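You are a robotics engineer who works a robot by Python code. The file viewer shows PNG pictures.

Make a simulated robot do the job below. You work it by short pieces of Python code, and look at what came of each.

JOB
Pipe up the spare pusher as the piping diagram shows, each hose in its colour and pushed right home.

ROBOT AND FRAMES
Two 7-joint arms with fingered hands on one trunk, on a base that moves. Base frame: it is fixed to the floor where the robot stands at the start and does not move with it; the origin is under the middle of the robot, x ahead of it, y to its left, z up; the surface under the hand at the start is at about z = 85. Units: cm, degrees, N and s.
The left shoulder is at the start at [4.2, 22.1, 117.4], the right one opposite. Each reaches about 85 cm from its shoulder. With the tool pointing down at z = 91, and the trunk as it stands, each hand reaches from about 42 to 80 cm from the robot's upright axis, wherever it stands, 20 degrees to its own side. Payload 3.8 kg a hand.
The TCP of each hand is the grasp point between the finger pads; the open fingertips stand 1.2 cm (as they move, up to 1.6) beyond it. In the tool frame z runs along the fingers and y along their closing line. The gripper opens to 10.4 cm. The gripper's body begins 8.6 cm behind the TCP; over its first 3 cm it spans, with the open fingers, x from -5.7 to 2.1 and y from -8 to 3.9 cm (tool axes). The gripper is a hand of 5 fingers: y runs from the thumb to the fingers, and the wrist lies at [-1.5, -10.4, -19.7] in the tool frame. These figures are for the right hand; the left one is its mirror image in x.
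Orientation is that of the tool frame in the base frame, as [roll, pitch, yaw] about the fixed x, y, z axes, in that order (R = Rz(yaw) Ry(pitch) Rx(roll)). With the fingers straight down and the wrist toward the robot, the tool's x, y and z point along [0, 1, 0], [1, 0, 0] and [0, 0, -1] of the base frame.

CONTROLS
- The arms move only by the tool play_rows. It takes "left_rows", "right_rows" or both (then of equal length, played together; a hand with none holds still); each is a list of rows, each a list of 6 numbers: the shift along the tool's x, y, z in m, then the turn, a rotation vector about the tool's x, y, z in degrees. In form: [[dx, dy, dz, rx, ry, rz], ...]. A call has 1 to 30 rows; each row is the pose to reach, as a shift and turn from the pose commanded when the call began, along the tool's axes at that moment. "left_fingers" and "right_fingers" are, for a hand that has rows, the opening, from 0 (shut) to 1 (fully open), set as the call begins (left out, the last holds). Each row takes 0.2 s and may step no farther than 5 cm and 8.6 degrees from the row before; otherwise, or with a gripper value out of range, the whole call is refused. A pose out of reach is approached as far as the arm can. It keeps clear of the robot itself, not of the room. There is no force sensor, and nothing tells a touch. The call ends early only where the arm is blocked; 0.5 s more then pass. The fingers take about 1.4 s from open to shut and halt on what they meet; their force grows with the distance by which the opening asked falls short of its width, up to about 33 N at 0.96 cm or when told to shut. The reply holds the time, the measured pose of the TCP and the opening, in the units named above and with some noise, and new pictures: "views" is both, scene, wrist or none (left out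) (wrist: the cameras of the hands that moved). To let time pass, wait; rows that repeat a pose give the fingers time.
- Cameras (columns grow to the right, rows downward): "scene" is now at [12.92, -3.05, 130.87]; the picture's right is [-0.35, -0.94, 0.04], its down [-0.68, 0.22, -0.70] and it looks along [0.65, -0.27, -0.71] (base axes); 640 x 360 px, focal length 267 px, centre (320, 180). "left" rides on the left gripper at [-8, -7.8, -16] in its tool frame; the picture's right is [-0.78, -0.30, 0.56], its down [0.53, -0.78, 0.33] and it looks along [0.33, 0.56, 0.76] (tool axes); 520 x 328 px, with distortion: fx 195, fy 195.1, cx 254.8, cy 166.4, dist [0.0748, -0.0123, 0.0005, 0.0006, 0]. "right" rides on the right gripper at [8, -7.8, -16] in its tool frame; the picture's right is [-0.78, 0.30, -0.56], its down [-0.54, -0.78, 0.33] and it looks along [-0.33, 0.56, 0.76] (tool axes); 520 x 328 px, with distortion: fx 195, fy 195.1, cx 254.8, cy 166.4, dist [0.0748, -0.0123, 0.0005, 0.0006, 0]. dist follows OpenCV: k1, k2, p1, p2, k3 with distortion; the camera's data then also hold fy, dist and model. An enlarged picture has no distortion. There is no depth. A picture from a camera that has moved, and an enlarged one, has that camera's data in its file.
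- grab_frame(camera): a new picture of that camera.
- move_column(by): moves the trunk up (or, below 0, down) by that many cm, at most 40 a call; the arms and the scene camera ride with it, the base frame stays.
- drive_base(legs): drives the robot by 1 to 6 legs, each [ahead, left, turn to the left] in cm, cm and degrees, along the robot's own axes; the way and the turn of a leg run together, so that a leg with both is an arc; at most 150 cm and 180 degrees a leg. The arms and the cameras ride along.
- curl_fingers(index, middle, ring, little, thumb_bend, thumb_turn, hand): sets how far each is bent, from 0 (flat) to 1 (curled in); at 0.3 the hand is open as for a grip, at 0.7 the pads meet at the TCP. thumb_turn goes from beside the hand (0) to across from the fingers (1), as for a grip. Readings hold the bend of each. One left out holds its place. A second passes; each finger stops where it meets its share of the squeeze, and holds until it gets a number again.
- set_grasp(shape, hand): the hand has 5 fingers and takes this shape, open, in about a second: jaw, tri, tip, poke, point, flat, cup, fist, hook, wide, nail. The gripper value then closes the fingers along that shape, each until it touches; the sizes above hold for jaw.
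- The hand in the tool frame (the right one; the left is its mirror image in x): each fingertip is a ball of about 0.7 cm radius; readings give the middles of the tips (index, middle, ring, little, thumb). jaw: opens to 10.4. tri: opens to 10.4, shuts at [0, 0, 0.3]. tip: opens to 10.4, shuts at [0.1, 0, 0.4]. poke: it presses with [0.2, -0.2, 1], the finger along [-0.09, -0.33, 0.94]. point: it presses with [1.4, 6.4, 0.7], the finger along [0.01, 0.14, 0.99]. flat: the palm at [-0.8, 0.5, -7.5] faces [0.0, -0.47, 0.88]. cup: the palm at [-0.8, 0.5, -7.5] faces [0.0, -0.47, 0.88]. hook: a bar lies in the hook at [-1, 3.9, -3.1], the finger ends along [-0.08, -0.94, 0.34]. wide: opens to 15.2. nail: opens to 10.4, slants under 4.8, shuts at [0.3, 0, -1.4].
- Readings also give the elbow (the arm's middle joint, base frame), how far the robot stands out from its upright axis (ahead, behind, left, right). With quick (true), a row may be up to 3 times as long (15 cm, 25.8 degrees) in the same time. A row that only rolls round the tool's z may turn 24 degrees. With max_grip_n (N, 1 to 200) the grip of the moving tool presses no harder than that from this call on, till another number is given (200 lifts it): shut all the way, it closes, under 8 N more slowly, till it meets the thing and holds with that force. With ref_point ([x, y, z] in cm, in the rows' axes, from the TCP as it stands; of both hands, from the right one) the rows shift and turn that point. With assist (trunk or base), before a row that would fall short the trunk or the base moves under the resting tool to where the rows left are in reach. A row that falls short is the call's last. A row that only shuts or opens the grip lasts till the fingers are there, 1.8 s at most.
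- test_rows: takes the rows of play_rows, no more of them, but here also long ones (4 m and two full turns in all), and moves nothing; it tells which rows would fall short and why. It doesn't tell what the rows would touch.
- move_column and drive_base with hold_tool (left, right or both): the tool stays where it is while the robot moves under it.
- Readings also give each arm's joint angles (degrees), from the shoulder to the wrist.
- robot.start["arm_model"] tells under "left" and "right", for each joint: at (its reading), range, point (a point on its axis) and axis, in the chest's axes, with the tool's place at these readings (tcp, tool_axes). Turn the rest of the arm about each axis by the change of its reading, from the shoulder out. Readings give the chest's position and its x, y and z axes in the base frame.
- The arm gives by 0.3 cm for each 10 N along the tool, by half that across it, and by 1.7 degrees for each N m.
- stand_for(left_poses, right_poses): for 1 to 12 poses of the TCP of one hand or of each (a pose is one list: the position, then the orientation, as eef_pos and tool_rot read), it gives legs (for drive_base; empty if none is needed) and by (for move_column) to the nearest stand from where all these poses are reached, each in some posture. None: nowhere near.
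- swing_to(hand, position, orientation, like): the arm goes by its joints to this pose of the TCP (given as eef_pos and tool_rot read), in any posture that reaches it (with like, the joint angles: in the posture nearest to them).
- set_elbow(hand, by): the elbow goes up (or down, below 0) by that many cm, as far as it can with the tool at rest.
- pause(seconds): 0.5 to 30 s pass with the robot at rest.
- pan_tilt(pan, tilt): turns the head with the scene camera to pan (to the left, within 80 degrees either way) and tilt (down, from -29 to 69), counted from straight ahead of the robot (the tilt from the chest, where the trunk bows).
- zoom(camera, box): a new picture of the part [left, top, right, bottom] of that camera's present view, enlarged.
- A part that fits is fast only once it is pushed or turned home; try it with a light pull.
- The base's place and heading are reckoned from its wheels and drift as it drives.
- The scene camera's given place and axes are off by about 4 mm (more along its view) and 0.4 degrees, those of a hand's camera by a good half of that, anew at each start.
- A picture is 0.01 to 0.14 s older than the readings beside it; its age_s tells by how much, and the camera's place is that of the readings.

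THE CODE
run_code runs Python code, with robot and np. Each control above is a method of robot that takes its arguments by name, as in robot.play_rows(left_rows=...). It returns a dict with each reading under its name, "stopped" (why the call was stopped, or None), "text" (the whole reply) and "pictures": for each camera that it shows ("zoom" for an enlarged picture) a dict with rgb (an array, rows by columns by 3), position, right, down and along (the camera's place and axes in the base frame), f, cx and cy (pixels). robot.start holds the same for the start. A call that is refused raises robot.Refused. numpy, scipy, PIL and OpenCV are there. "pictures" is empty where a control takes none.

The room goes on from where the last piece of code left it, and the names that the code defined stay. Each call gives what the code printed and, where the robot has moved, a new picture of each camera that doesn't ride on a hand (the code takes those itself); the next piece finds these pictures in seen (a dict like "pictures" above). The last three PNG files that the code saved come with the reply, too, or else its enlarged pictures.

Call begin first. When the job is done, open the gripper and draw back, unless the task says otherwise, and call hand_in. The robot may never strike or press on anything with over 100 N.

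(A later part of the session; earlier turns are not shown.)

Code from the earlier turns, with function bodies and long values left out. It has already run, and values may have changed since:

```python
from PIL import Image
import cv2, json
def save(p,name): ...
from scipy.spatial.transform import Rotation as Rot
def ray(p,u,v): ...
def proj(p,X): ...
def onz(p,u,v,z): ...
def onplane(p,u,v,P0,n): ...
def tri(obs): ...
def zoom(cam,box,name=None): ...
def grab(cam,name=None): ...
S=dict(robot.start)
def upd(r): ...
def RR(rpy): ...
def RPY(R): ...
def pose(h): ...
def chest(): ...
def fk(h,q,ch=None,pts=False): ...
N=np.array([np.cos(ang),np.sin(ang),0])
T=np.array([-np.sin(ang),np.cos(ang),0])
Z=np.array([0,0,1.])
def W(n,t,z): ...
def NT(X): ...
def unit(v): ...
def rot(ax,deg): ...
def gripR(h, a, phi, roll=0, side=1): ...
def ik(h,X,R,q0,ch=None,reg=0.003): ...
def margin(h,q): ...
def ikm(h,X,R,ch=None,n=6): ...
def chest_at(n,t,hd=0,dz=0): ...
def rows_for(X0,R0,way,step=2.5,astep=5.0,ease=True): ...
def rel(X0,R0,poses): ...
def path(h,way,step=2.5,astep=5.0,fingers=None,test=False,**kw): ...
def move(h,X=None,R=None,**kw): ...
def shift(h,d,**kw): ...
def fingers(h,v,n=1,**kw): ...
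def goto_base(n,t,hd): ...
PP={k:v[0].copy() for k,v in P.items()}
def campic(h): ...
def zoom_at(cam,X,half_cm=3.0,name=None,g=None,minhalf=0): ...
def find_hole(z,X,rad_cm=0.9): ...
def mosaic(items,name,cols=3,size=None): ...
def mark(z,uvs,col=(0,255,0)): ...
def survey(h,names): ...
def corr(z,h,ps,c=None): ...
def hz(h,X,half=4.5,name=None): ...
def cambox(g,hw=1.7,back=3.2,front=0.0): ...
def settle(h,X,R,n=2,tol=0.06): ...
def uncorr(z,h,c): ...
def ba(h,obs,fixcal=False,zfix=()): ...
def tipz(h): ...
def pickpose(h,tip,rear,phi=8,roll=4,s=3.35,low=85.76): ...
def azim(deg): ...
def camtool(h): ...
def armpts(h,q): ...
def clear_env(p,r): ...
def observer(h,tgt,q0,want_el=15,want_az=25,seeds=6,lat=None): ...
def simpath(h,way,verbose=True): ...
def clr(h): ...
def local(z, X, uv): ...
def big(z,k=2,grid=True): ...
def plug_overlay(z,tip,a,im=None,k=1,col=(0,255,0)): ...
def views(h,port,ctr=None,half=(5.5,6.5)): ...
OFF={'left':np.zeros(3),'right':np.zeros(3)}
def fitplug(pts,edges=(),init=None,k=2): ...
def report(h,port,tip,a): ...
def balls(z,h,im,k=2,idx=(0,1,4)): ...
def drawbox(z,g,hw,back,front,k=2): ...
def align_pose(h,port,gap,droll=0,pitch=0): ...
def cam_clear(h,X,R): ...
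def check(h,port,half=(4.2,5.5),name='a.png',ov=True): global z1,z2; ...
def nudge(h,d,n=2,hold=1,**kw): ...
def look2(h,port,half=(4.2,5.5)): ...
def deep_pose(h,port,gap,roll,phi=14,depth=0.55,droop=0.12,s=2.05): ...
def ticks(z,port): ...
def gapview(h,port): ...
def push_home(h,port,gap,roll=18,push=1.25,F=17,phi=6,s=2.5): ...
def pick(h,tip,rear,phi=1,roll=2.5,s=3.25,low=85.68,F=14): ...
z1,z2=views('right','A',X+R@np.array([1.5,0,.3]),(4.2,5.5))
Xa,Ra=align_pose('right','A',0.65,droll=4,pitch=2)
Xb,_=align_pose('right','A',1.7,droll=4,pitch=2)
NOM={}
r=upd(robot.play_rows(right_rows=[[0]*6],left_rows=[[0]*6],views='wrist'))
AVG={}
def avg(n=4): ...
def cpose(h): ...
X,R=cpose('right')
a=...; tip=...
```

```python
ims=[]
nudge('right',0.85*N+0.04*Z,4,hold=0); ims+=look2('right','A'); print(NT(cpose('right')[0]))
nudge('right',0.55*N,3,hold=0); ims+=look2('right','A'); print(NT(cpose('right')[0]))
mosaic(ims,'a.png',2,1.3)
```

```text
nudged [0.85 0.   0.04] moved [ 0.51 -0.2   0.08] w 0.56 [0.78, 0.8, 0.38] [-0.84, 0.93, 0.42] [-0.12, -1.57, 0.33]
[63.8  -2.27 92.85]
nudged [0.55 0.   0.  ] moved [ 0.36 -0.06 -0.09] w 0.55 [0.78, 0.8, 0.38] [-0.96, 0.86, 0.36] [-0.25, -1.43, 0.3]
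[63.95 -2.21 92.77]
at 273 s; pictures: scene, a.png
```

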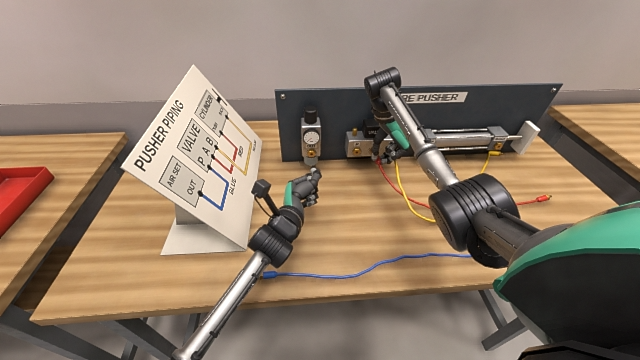

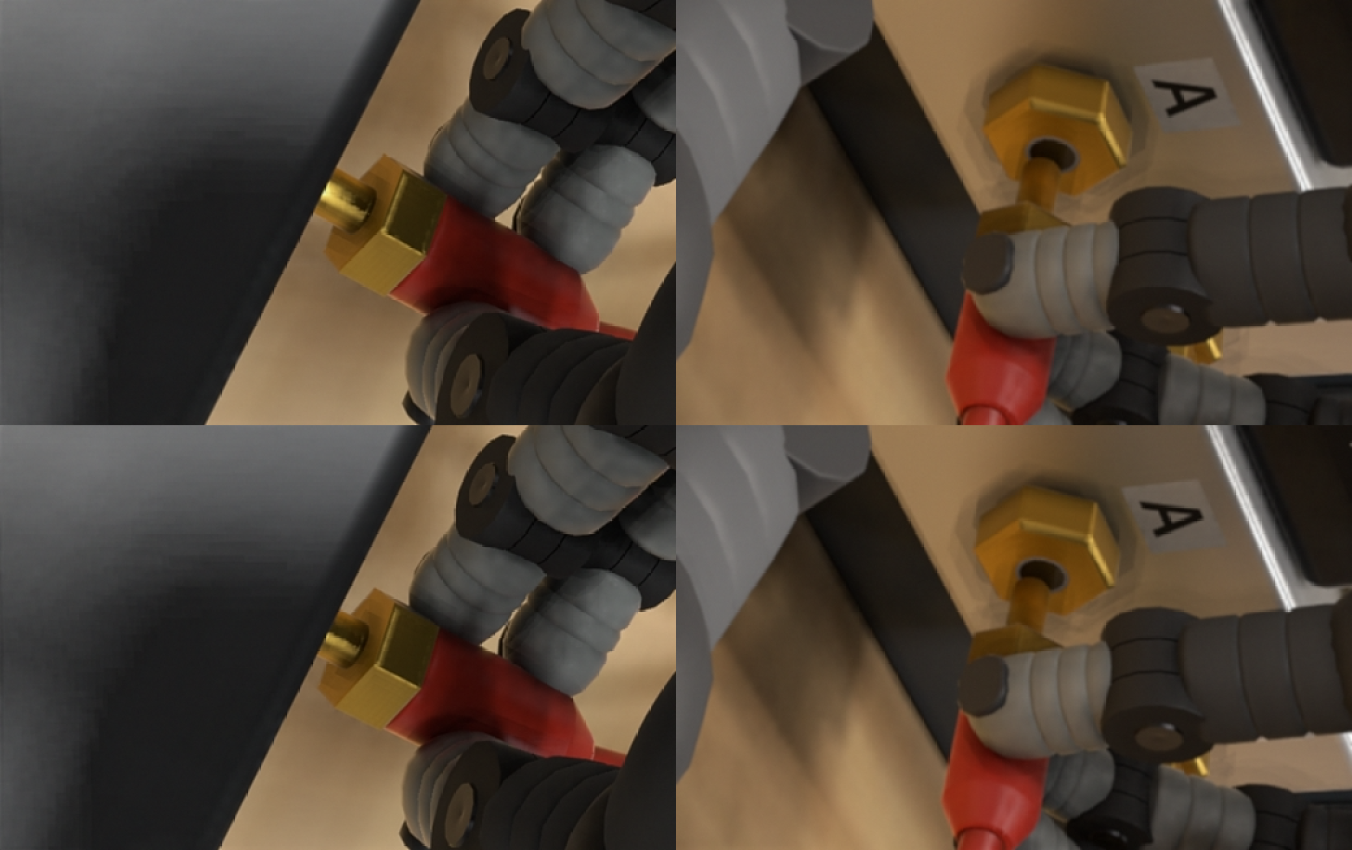

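```python
nudge('right',-1.35*N,3,hold=0)
nudge('right',0.25*T+0.08*Z+0.4*N,3,hold=0)
X,R=cpose('right'); print(NT(X))
S['right_eef_pos']=X; S['right_tool_rot']=RPY(R)
check('right','A',ov=False)
```

```text
nudged [-1.35  0.   -0.  ] moved [-0.96  0.08  0.09] w 0.54 [0.81, 0.79, 0.33] [-0.96, 0.86, 0.36] [0.06, -1.6, 0.25]
nudged [0.4  0.25 0.08] moved [0.48 0.17 0.06] w 0.54 [0.81, 0.79, 0.33] [-0.84, 0.77, 0.42] [0.06, -1.6, 0.25]
[63.59 -2.02 92.93]
observer offset [ 0.03  0.15 -0.27]
tip-port (n,t,z) [-0.11 -0.1   0.17] yaw -0.3 pitch 3.4 | in tool [ 3.31 -0.55  0.43] [ 1.   -0.06 -0.05]
at 276 s; pictures: scene, a.png, b.png
```

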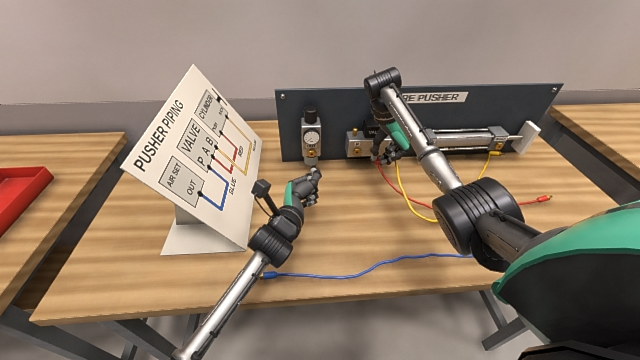

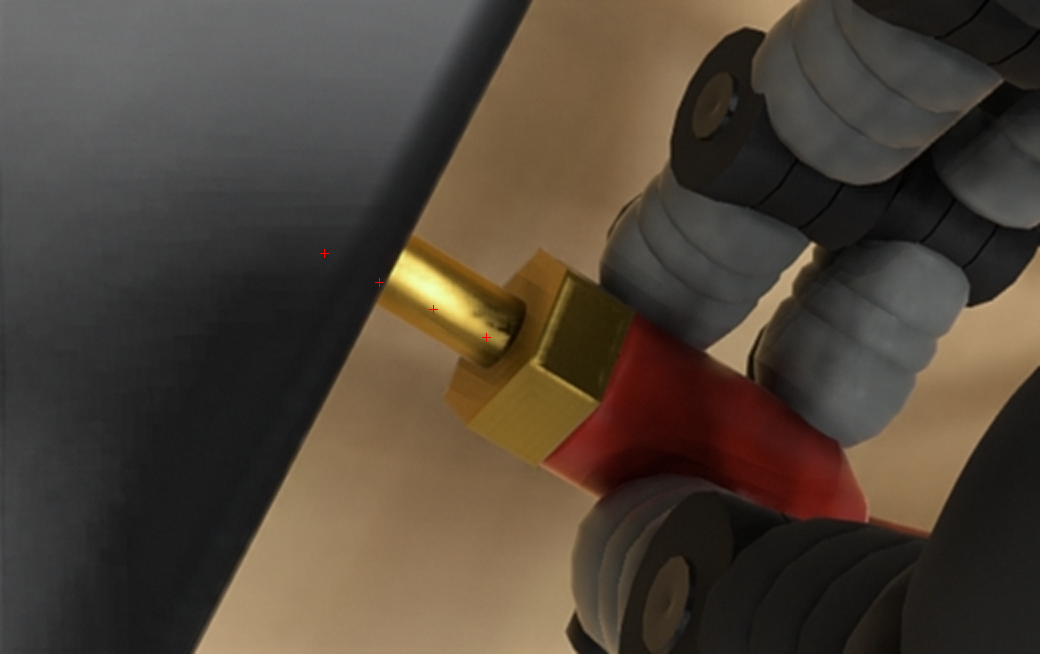

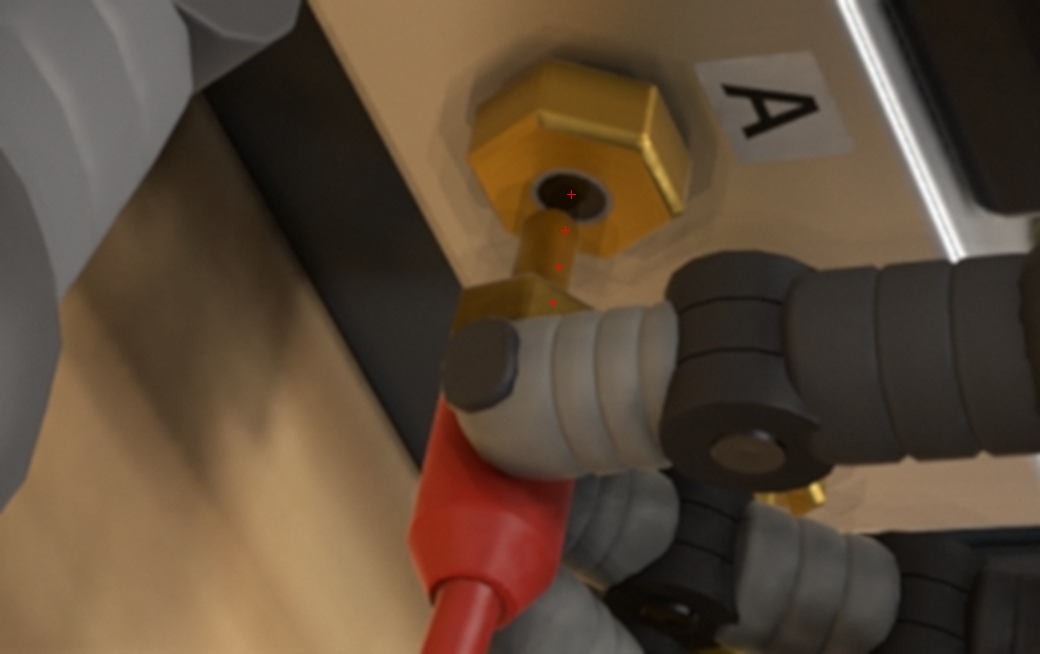

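```python
tip,a=fitplug([(z1,(492,331),1.45),(z2,(551,227),0),(z2,(467,600),5.1)],[(z1,(418,236),.31),(z1,(381,302),.31),(z1,(720,363),.74),(z1,(830,435),.74),(z1,(580,486),.74),(z2,(430,450),.74),(z2,(570,495),.74)],init=(X+R@np.array([3.3,0,.6]),N))
report('right','A',tip,a)
mosaic([plug_overlay(z1,tip,a,k=2),plug_overlay(z2,tip,a,k=2)],'a.png',2,0.7)
print(NT(z2['position']-PP['A']),NT(z1['position']-PP['A']))
```

```text
res max 0.043
tip-port (n,t,z) [-0.2  -0.22 -0.29] yaw -4.2 pitch -0.7 | in tool [ 3.22 -0.29  0.82] [ 1.    0.02 -0.  ]
[-25.69  27.6   13.55] [ 4.87  1.09 17.83]
at 276 s; pictures: a.png
```

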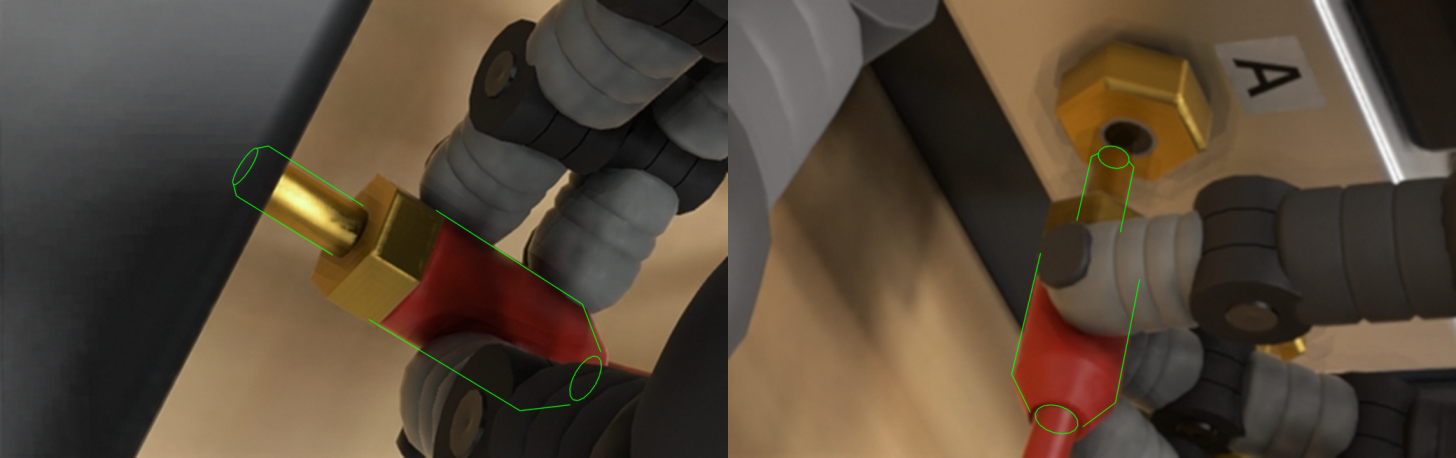

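```python
def fix(h,tip,d,yaw=0,pitch=0,n=2):
    X,R=cpose(h); M=rot(Z,yaw)@rot(-T,pitch); Xn=tip+M@(X-tip)+d; Rn=M@R
    ps=rows_for(X,R,[(Xn,Rn)],step=np.linalg.norm(Xn-X)/n+1e-6,astep=3,ease=False)
    upd(robot.play_rows(**{h+'_rows':rel(X,R,ps)}))
    X2,R2=cpose(h); print('wanted',NT(Xn-X),'got',NT(X2-X)); S[h+'_eef_pos']=X2; S[h+'_tool_rot']=RPY(R2)
fix('right',tip,W(0,0.22,0.29),yaw=3,pitch=2)
check('right','A',ov=False)
```

```text
wanted [0.   0.05 0.18] got [ 0.06  0.28 -0.03]
observer offset [-0.04  0.12 -0.32]
tip-port (n,t,z) [-0.15  0.23 -0.2 ] yaw -1.2 pitch 1.4 | in tool [ 3.22 -0.29  0.82] [ 1.    0.02 -0.  ]
at 277 s; pictures: scene, a.png, b.png
```

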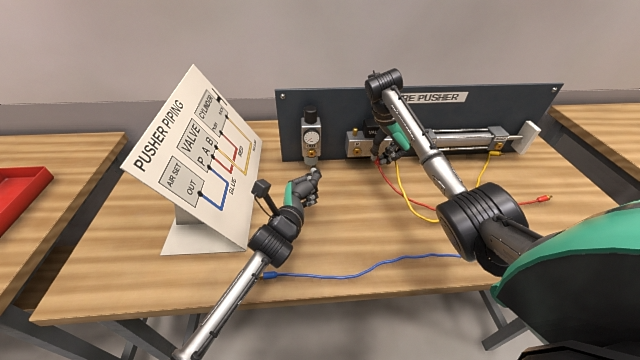

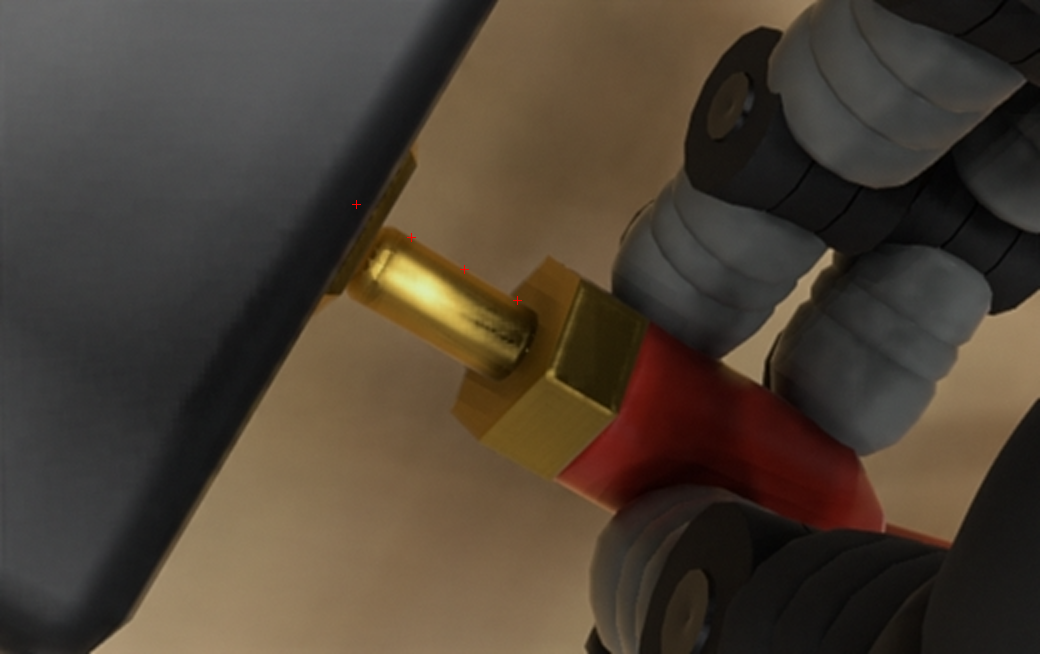

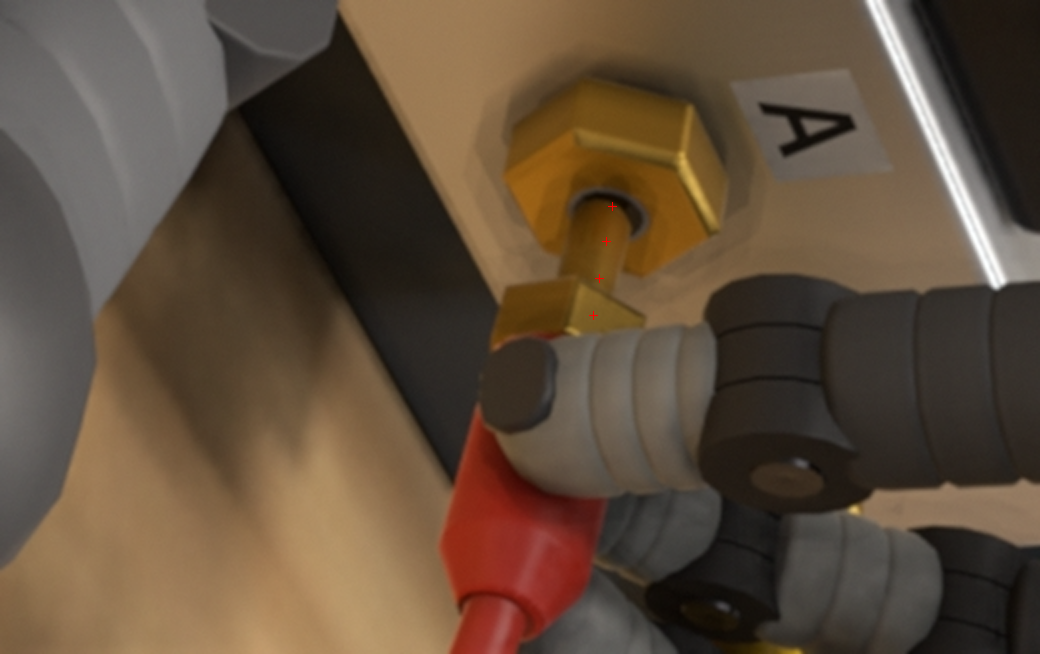

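```python
ims=[]
nudge('right',0.15*N-0.13*T,2,hold=0); ims+=look2('right','A')
nudge('right',0.45*N,4,hold=0); ims+=look2('right','A'); print(NT(cpose('right')[0]))
mosaic(ims,'a.png',2,1.3)
```

```text
nudged [ 0.15 -0.13  0.  ] moved [-0.15 -0.23  0.03] w 0.54 [0.81, 0.79, 0.33] [-0.9, 1.0, 0.38] [-0.11, -1.52, 0.26]
nudged [ 0.45 -0.    0.  ] moved [ 0.31 -0.1   0.06] w 0.58 [0.82, 0.78, 0.35] [-0.9, 1.02, 0.47] [-0.15, -1.4, 0.27]
[63.94 -2.16 93.02]
at 280 s; pictures: scene, a.png
```

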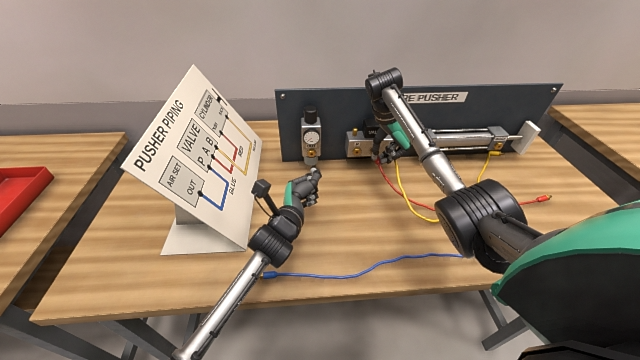

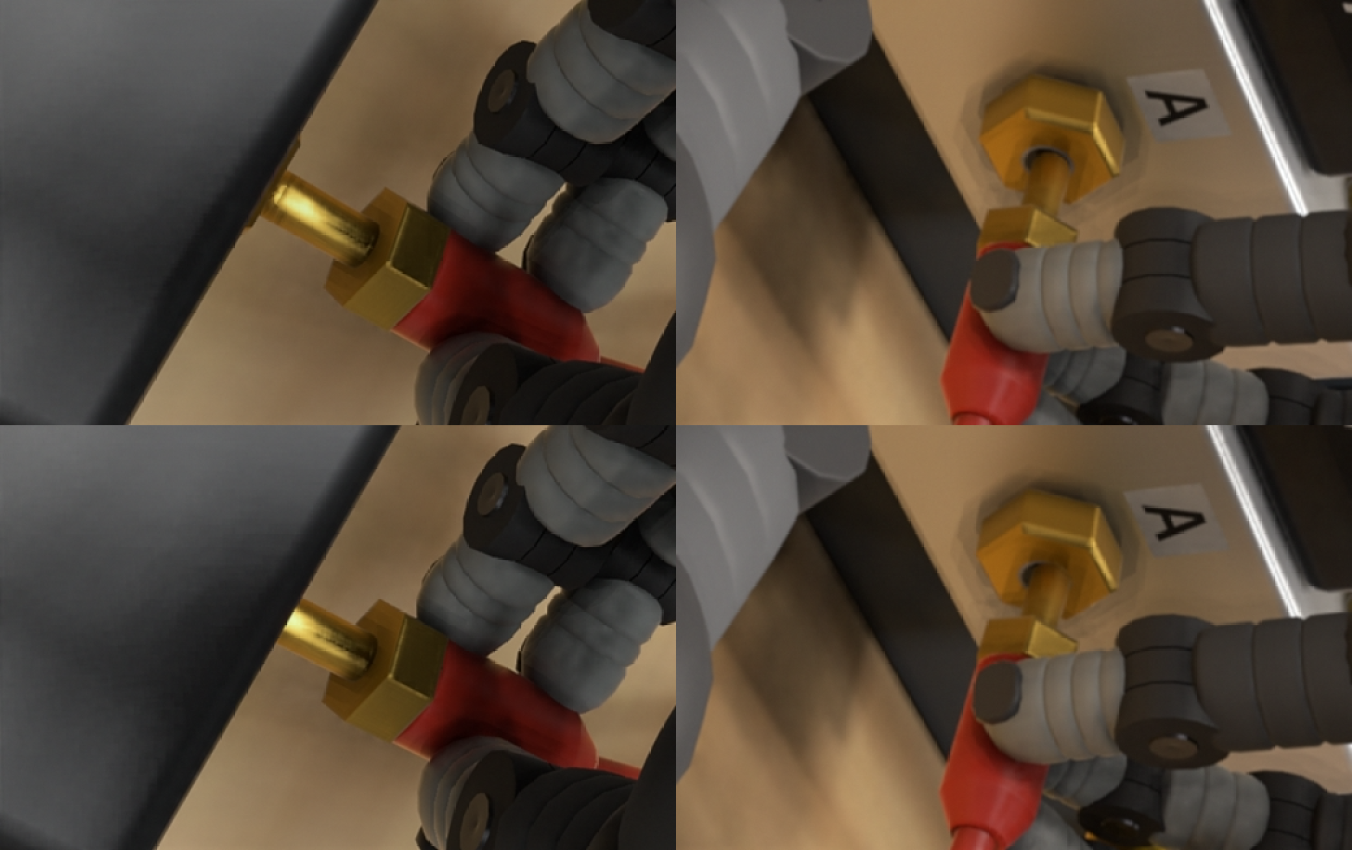

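```python
def closeup(cam,port,name='a.png',half=2.2,k=3,off=0.3):
    g=grab(cam); z=zoom_at(cam,PP[port]-off*N,half,g=g,minhalf=0)
    if cam!='scene': z=corr(z,cam,pose(cam)); z['position']=z['position']+OFF[cam]
    im=cv2.resize(z['rgb'],None,fx=2,fy=2,interpolation=cv2.INTER_CUBIC)
    im=np.clip((im/255.)**0.7*275,0,255).astype(np.uint8)
    Image.fromarray(im).save(name); return z
zc=closeup('left','A')
s=grab('scene'); zoom_at('scene',PP['A']-1.5*N,4.5,'b.png',g=s)
```

```text
at 280 s; pictures: a.png, b.png
```

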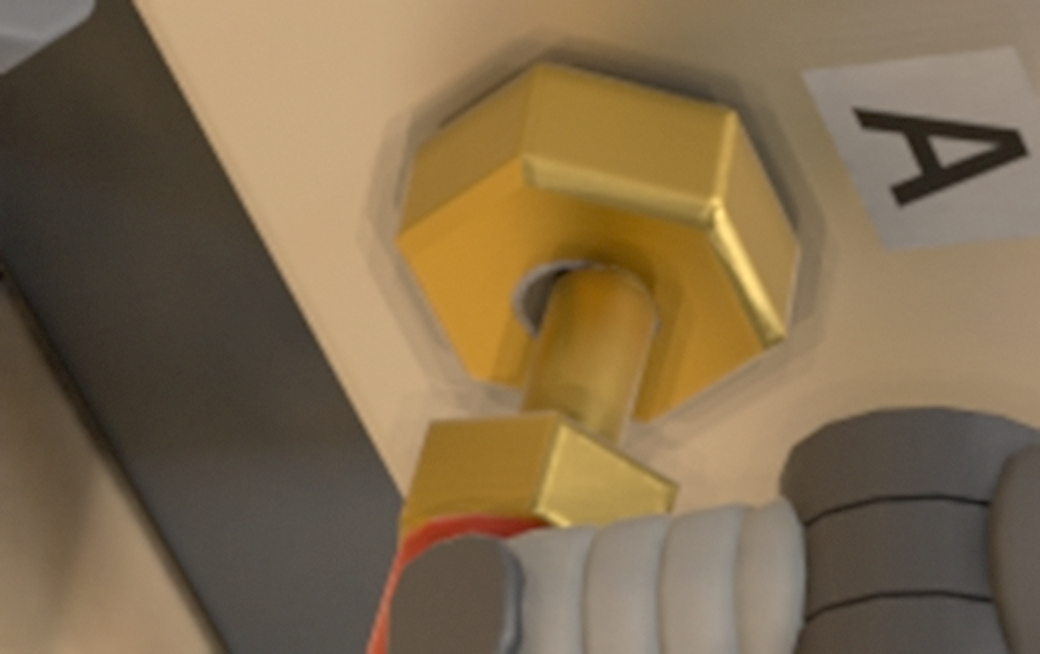

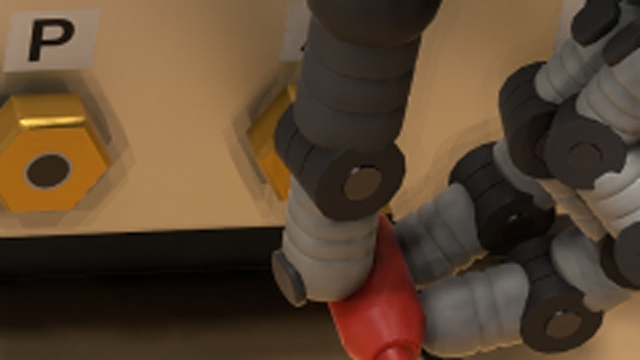

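```python
nudge('right',-0.2*N-0.13*T-0.17*Z,2,hold=0)
zc=closeup('left','A','a.png')
nudge('right',0.4*N,3,hold=0)
zc=closeup('left','A','b.png'); print(NT(cpose('right')[0]))
```

```text
nudged [-0.2  -0.13 -0.17] moved [ 0.12  0.01 -0.3 ] w 0.65 [0.82, 0.78, 0.35] [-1.01, 0.91, 0.4] [-0.09, -1.38, 0.33]
nudged [0.4 0.  0. ] moved [ 0.18 -0.08 -0.16] w 0.03 [0.93, 0.54, 0.43] [-0.81, 0.38, 0.33] [0.16, -0.7, 0.26]
[64.3  -1.94 92.79]
at 282 s; pictures: scene, a.png, b.png
```

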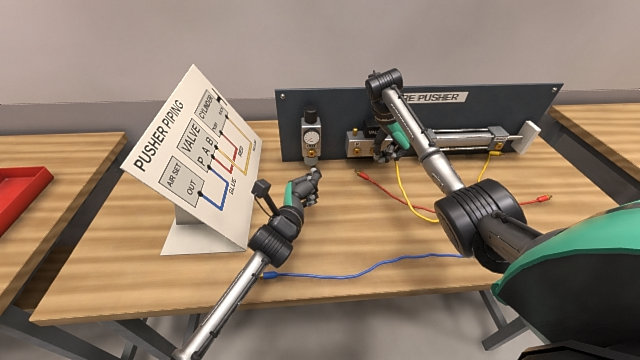

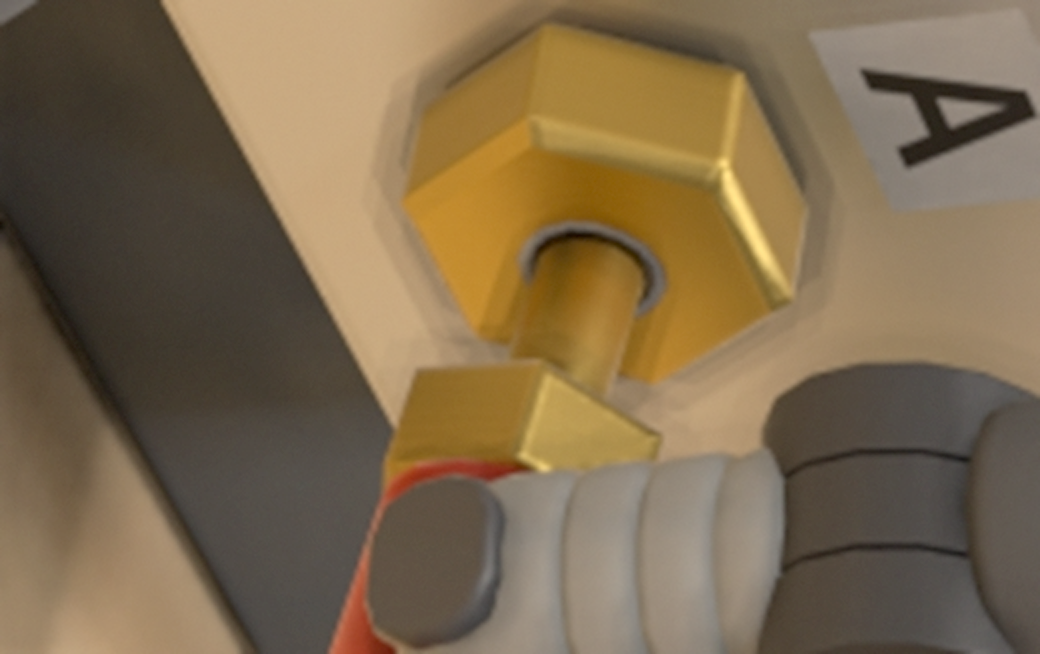

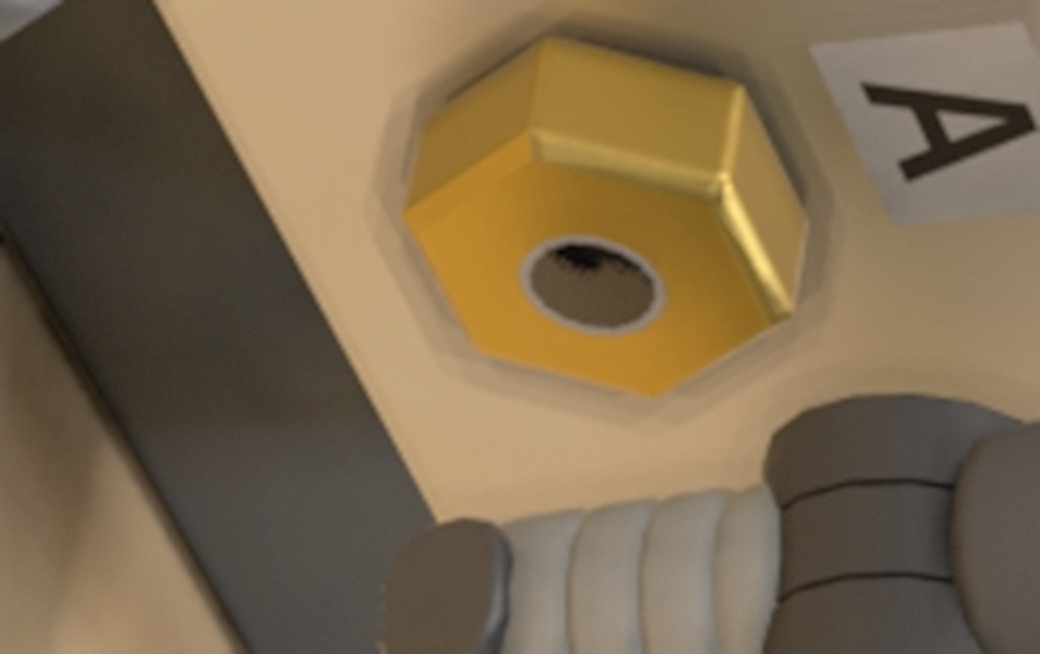

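```python
X,R=pose('right')
path('right',[(X-3*N+1.5*Z,R),(W(55,0,96),gripR('right',azim(45),5,5))],step=1.5,fingers=0.29)
s=grab('scene'); c=onz(s,363,175,85.6); print(NT(c))
za=hz('right',c+0.3*Z,5,'a.png'); grab('right','b.png')
```

```text
right at [55.08 -0.09 96.23] err 0.26 cm 0.3 deg q [  18.   43.   -9.  110.   16. -104.   79.] w 2.89
[64.33  1.11 85.6 ]
at 285 s; pictures: scene, a.png, b.png
```

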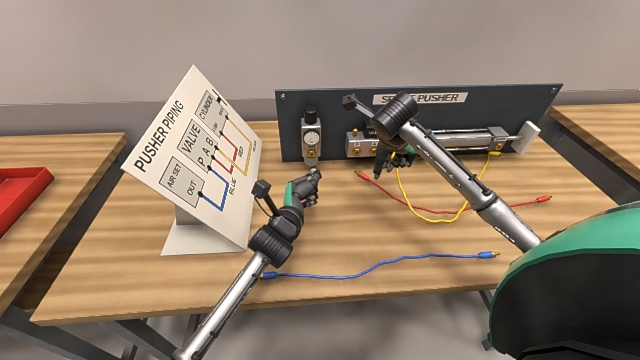

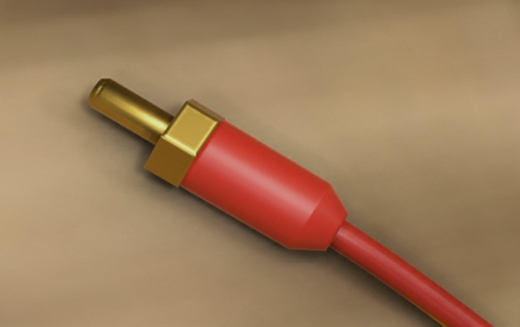

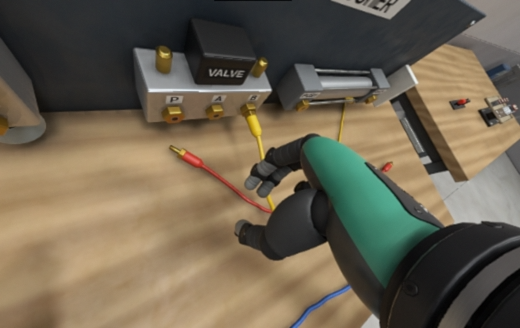

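```python
ZA=85.85
tip=onz(za,97,93,ZA); rear=onz(za,338,234,ZA); print(NT(tip),NT(rear),np.linalg.norm(tip-rear))
g=grab('right'); g=corr(g,'right',pose('right'))
for uv in[(205,169),(220,180),(235,191),(250,201),(268,210)]: print(uv,NT(onz(g,*uv,85.4)))
zs=zoom('scene',[340,140,500,230],'a.png')
```

```text
[66.41  3.52 85.85] [62.76 -0.   85.85] 5.068871820699636
(205, 169) [62.29 -0.38 85.4 ]
(220, 180) [60.06 -2.08 85.4 ]
(235, 191) [57.74 -3.85 85.4 ]
(250, 201) [55.48 -5.75 85.4 ]
(268, 210) [53.1  -8.34 85.4 ]
at 285 s; pictures: a.png
```

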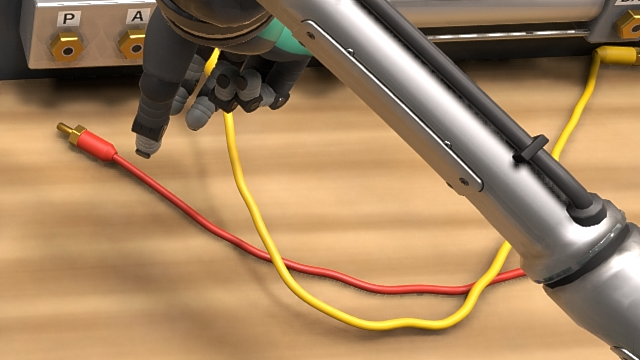

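```python
move('right',W(53,2,95),gripR('right',azim(65),0,0),step=2)
upd(robot.set_grasp(shape='point',hand='right')); print(S['right_fingertips'],S['right_bend'])
Rs=gripR('right',azim(65),0,0); ft=np.array(S['right_fingertips'][0])
def tipto(P_): return P_-Rs@ft
P0=W(64.4,-1.0,85.95)
print(NT(tipto(P0)),[NT(tipto(P0)+Rs@np.array(p)) for p in([-5.8,4.1,-4],[2.7,7,-5],[-0.9,4.1,-3],[8,-7.8,-16])])
print(path('right',[(tipto(P0+4*Z-3*N),Rs),(tipto(P0+2.5*Z),Rs),(tipto(P0),Rs)],test=True)[:100])
path('right',[(tipto(P0+4*Z-4*N+1*T),Rs),(tipto(P0+2.3*Z),Rs)],step=1)
grab('left','b.png'); hz('right',P0,9,'a.png')
```

```text
right at [52.99  2.04 94.92] err 0.09 cm 0.6 deg q [ 13.  48. -14. 117.  16. -96.  68.] w 2.89
[[1.43, 6.33, -0.15], [-0.9, -0.77, -5.17], [-2.56, -0.98, -6.0], [-3.69, -1.14, -6.03], [1.83, 3.37, -2.76]] [0.28, 0.96, 0.98, 0.95, 0.97, 0.59]
[58.06  0.38 85.8 ] [array([59.32, -6.61, 89.8 ]), array([65.54, -0.13, 90.8 ]), array([61.39, -2.17, 88.8 ]), array([ 54.37,  10.93, 101.8 ])]
every row is in reach
right fingertips at the last pose, as now bent (base frame): [[61.8, -18.2, 85
right at [58.09  0.73 88.12] err 0.35 cm 0.4 deg q [ 16.  44. -18. 100.  13. -82.  65.] w 0.01
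at 291 s; pictures: scene, b.png, a.png
```

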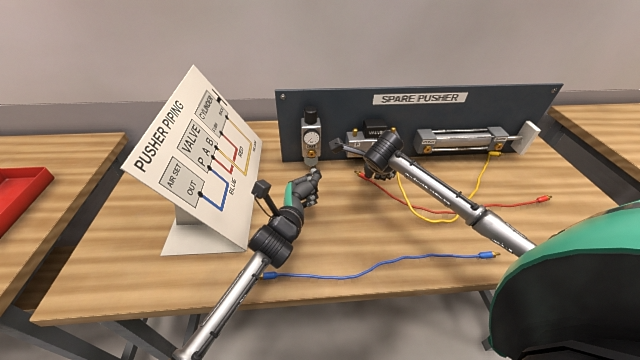

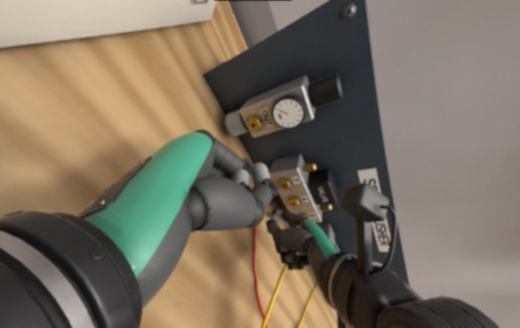

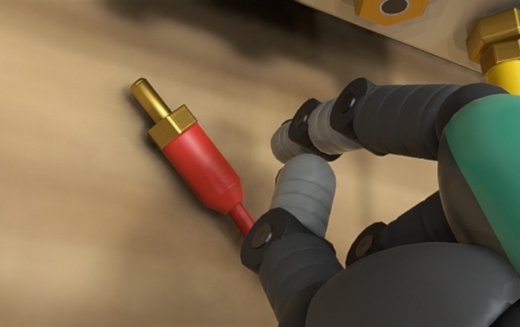

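```python
XoA,RoA=pose('left')
move('left',W(38,26,100),step=2); print(clr('left'))
move('right',tipto(P0),Rs,step=0.8)
path('right',[(tipto(W(60,1.6,85.9)),Rs),(tipto(W(55.5,3.2,85.9)),Rs)],step=0.8)
shift('right',7*Z+1*N-1*T,step=1.5)
upd(robot.set_grasp(shape='tri',hand='right')); fingers('right',0.29)
grab('right','a.png')
```

```text
left at [38.19 25.94 99.86] err 0.25 cm 0.2 deg q [  9.  33. -50. 120.  -6. -21. 143.] w 9.62
[ 6.   6.5 10.5 14.1 13.4 29.  23.4 18.5 32.7 40.5]
right at [58.15  0.19 85.76] err 0.21 cm 0.5 deg q [ 15.  44. -18.  98.  12. -78.  65.] w 0.01
right at [49.04  4.49 85.76] err 0.15 cm 0.1 deg q [  4.  44. -21. 116.   5. -88.  76.] w 0.01
right at [49.86  3.47 92.6 ] err 0.24 cm 0.1 deg q [  8.  47. -15. 122.  13. -96.  72.] w 0.01
w 2.97 [[0.84, 2.1, 0.42], [-0.91, 2.26, 0.46], [-2.46, -0.66, -5.45], [-3.67, -0.79, -6.16], [-0.01, -2.12, 0.23]]
at 302 s; pictures: scene, a.png
```

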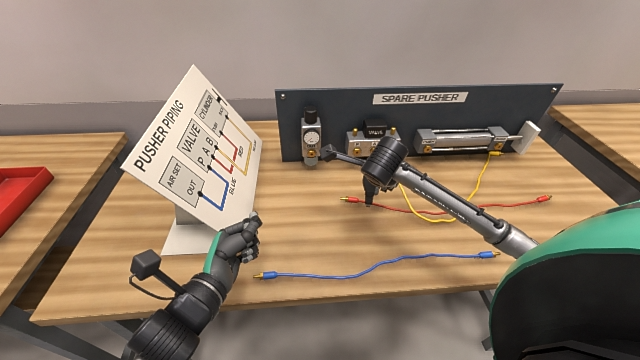

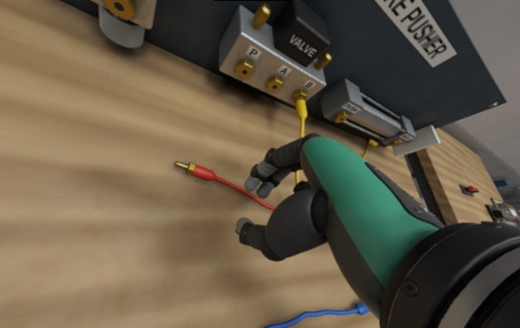

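```python
za=hz('right',W(55,5,ZA),5,'b.png')
ims=[]
X,R=pose('right')
fingers('right',0.13); z=hz('left',X,7); ims.append(z)
upd(robot.set_grasp(shape='nail',hand='right'))
for v in (0.25,0.13):
    fingers('right',v); print(S['right_bend'])
    ims.append(hz('left',X,7))
ims.append(hz('right',X,6))
mosaic(ims,'a.png',2,1.3)
```

```text
w 1.17 [[0.87, 1.35, 0.3], [-0.87, 1.29, 0.44], [-2.46, -0.66, -5.45], [-3.63, -0.8, -6.22], [0.02, -1.41, 0.27]]
w 2.59 [[0.19, 2.01, -1.43], [-0.94, -0.37, -4.72], [-2.46, -0.66, -5.45], [-3.71, -0.78, -6.22], [0.24, -2.12, -1.46]]
[0.71, 0.93, 0.95, 0.96, 0.5, 1.0]
w 1.43 [[0.25, 1.45, -1.41], [-0.94, -0.37, -4.72], [-2.46, -0.66, -5.45], [-3.6, -0.83, -6.18], [0.2, -1.43, -1.5]]
[0.73, 0.93, 0.95, 0.96, 0.5, 1.0]
at 307 s; pictures: scene, b.png, a.png
```

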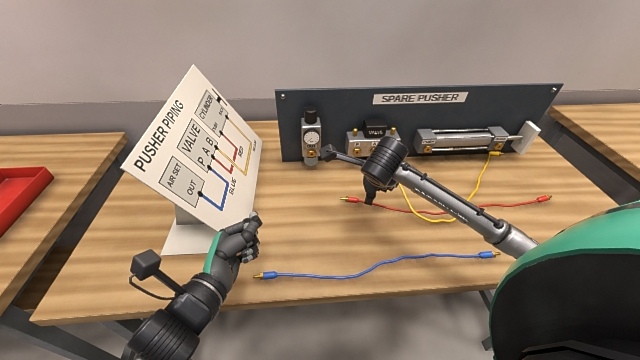

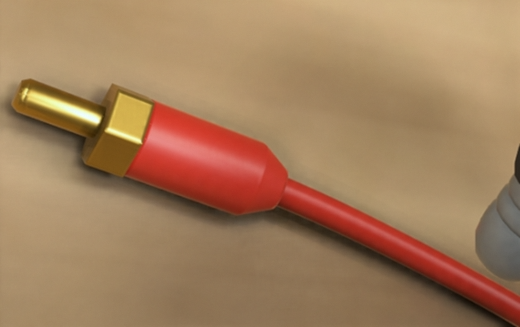

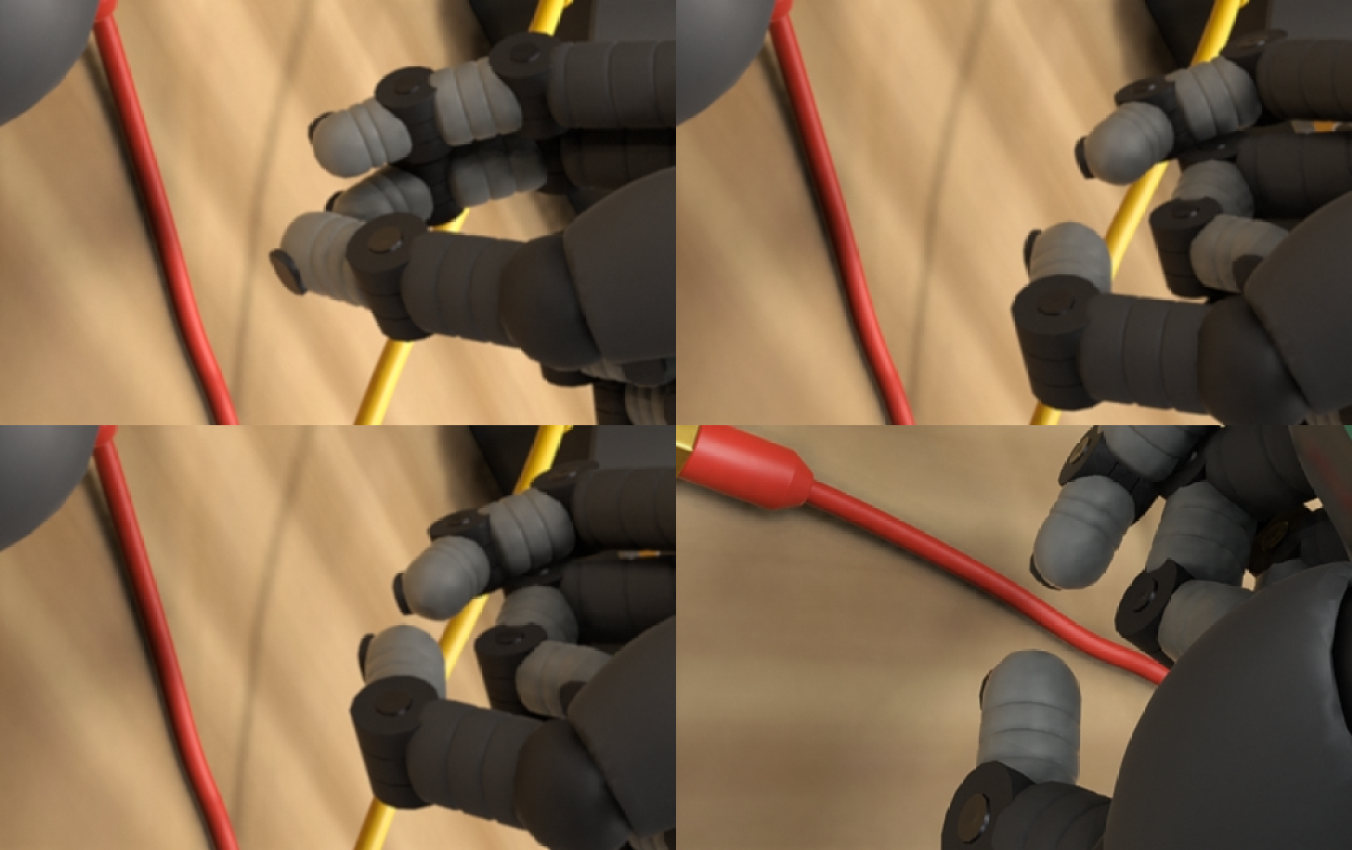

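```python
upd(robot.set_grasp(shape='tri',hand='right')); fingers('right',0.27)
tip=onz(za,20,94,ZA); rear=onz(za,281,192,ZA); print(NT(tip),NT(rear),np.linalg.norm(tip-rear))
def pick(h,tip,rear,phi=0,roll=0.3,s=3.3,low=85.55,F=10):
    Xg,Rg,ag=pickpose(h,tip,rear,phi,roll,s,low)
    move(h,Xg+2.8*Z,Rg,step=1.5,fingers=0.26)
    move(h,Xg+0.8*Z,Rg,step=0.8)
    settle(h,Xg+0.8*Z,Rg,n=1)
    nudge(h,-0.8*Z,3,hold=0); print(NT(pose(h)[0]-Xg),tipz(h),'elbow',NT(S[h+'_elbow']))
    i1=hz(h,Xg,5)
    fingers(h,0,max_grip_n=F,n=2); print(NT(pose(h)[0]-Xg),tipz(h))
    i2=hz(h,Xg,5)
    return [i1,i2]
ims=pick('right',tip,rear)
X,R=pose('right')
ims.append(hz('left',X,5))
mosaic(ims,'a.png',2,1.2)
```

```text
w 2.92 [[0.92, 2.17, 0.42], [-0.84, 2.11, 0.44], [-2.46, -0.66, -5.45], [-3.6, -0.83, -6.18], [-0.04, -2.17, 0.37]]
[55.78  9.52 85.85] [54.63  4.58 85.85] 5.0728437714153305
tip heights [85.57 85.55 85.69]
right at [55.26  6.32 88.94] err 0.29 cm 0.2 deg q [ 16.  44. -22. 107.  14. -81.  61.] w 2.74
right at [54.9   6.28 86.69] err 0.15 cm 0.5 deg q [ 14.  43. -22. 106.  11. -79.  62.] w 2.74
settled [55.28  6.26 87.07] [ 0.25 -0.05  0.31] 0.32
nudged [ 0.   0.  -0.8] moved [-0.16  0.12 -0.9 ] w 2.74 [0.92, 1.97, 0.35] [-0.84, 2.11, 0.44] [-0.03, -2.17, 0.3]
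[0.09 0.07 0.21] [85.84 85.74 85.85] elbow [ 20.67 -15.47 104.23]
w 0.98 [[0.86, 1.01, 0.36], [-0.91, 1.0, 0.31], [-2.5, -0.76, -6.11], [-3.59, -0.74, -6.69], [-0.01, -1.57, 0.3]]
[0.05 0.07 0.22] [85.83 85.87 85.87]
at 316 s; pictures: scene, a.png
```

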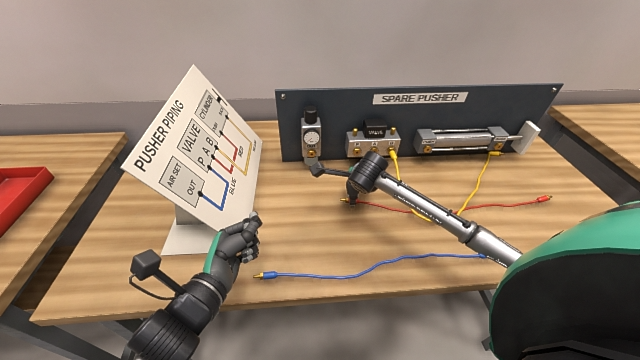

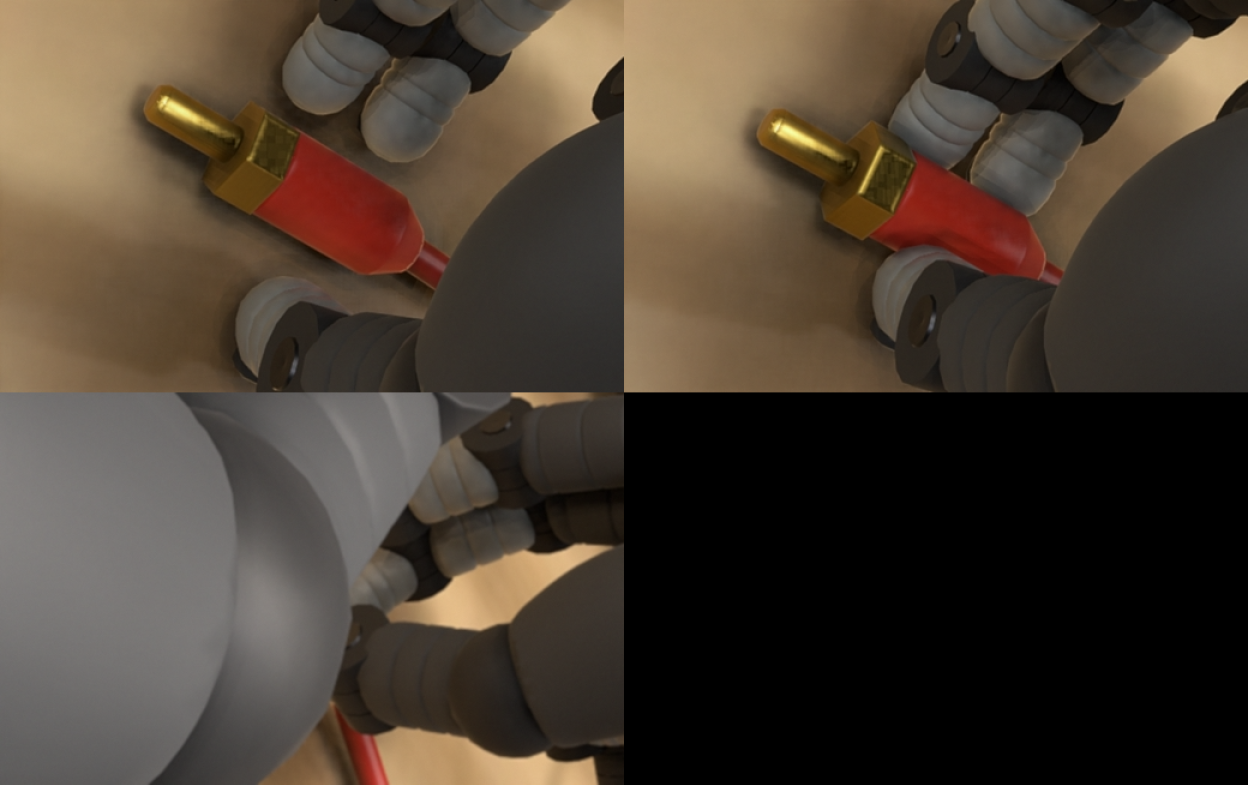

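```python
Ri=gripR('right',N,2,17)
path('right',[(pose('right')[0]+3*Z,pose('right')[1]),(W(57,2,93),gripR('right',azim(35),2,9)),(W(61.5,-1.9,92.9),Ri)],step=2,astep=6)
move('left',XoA+1.5*T*0,RoA,step=3)
X,R=cpose('right')
z1,z2=views('right','A',X+R@np.array([1.5,-0.3,.3]),(4.2,5.5))
mosaic([big(z1)],'a.png',1); mosaic([big(z2)],'b.png',1); grab('right','c.png')
```

```text
right at [61.33 -1.99 92.84] err 0.20 cm 0.3 deg q [  39.   27.   -6.   74.    6. -113.  102.] w 0.97
left at [53.03 14.18 96.53] err 0.35 cm 0.0 deg q [ 27.  -1. -55.  77. -12. -15. 141.] w 9.62
observer offset [-0.07  0.05 -0.24]
at 322 s; pictures: scene, a.png, b.png, c.png
```

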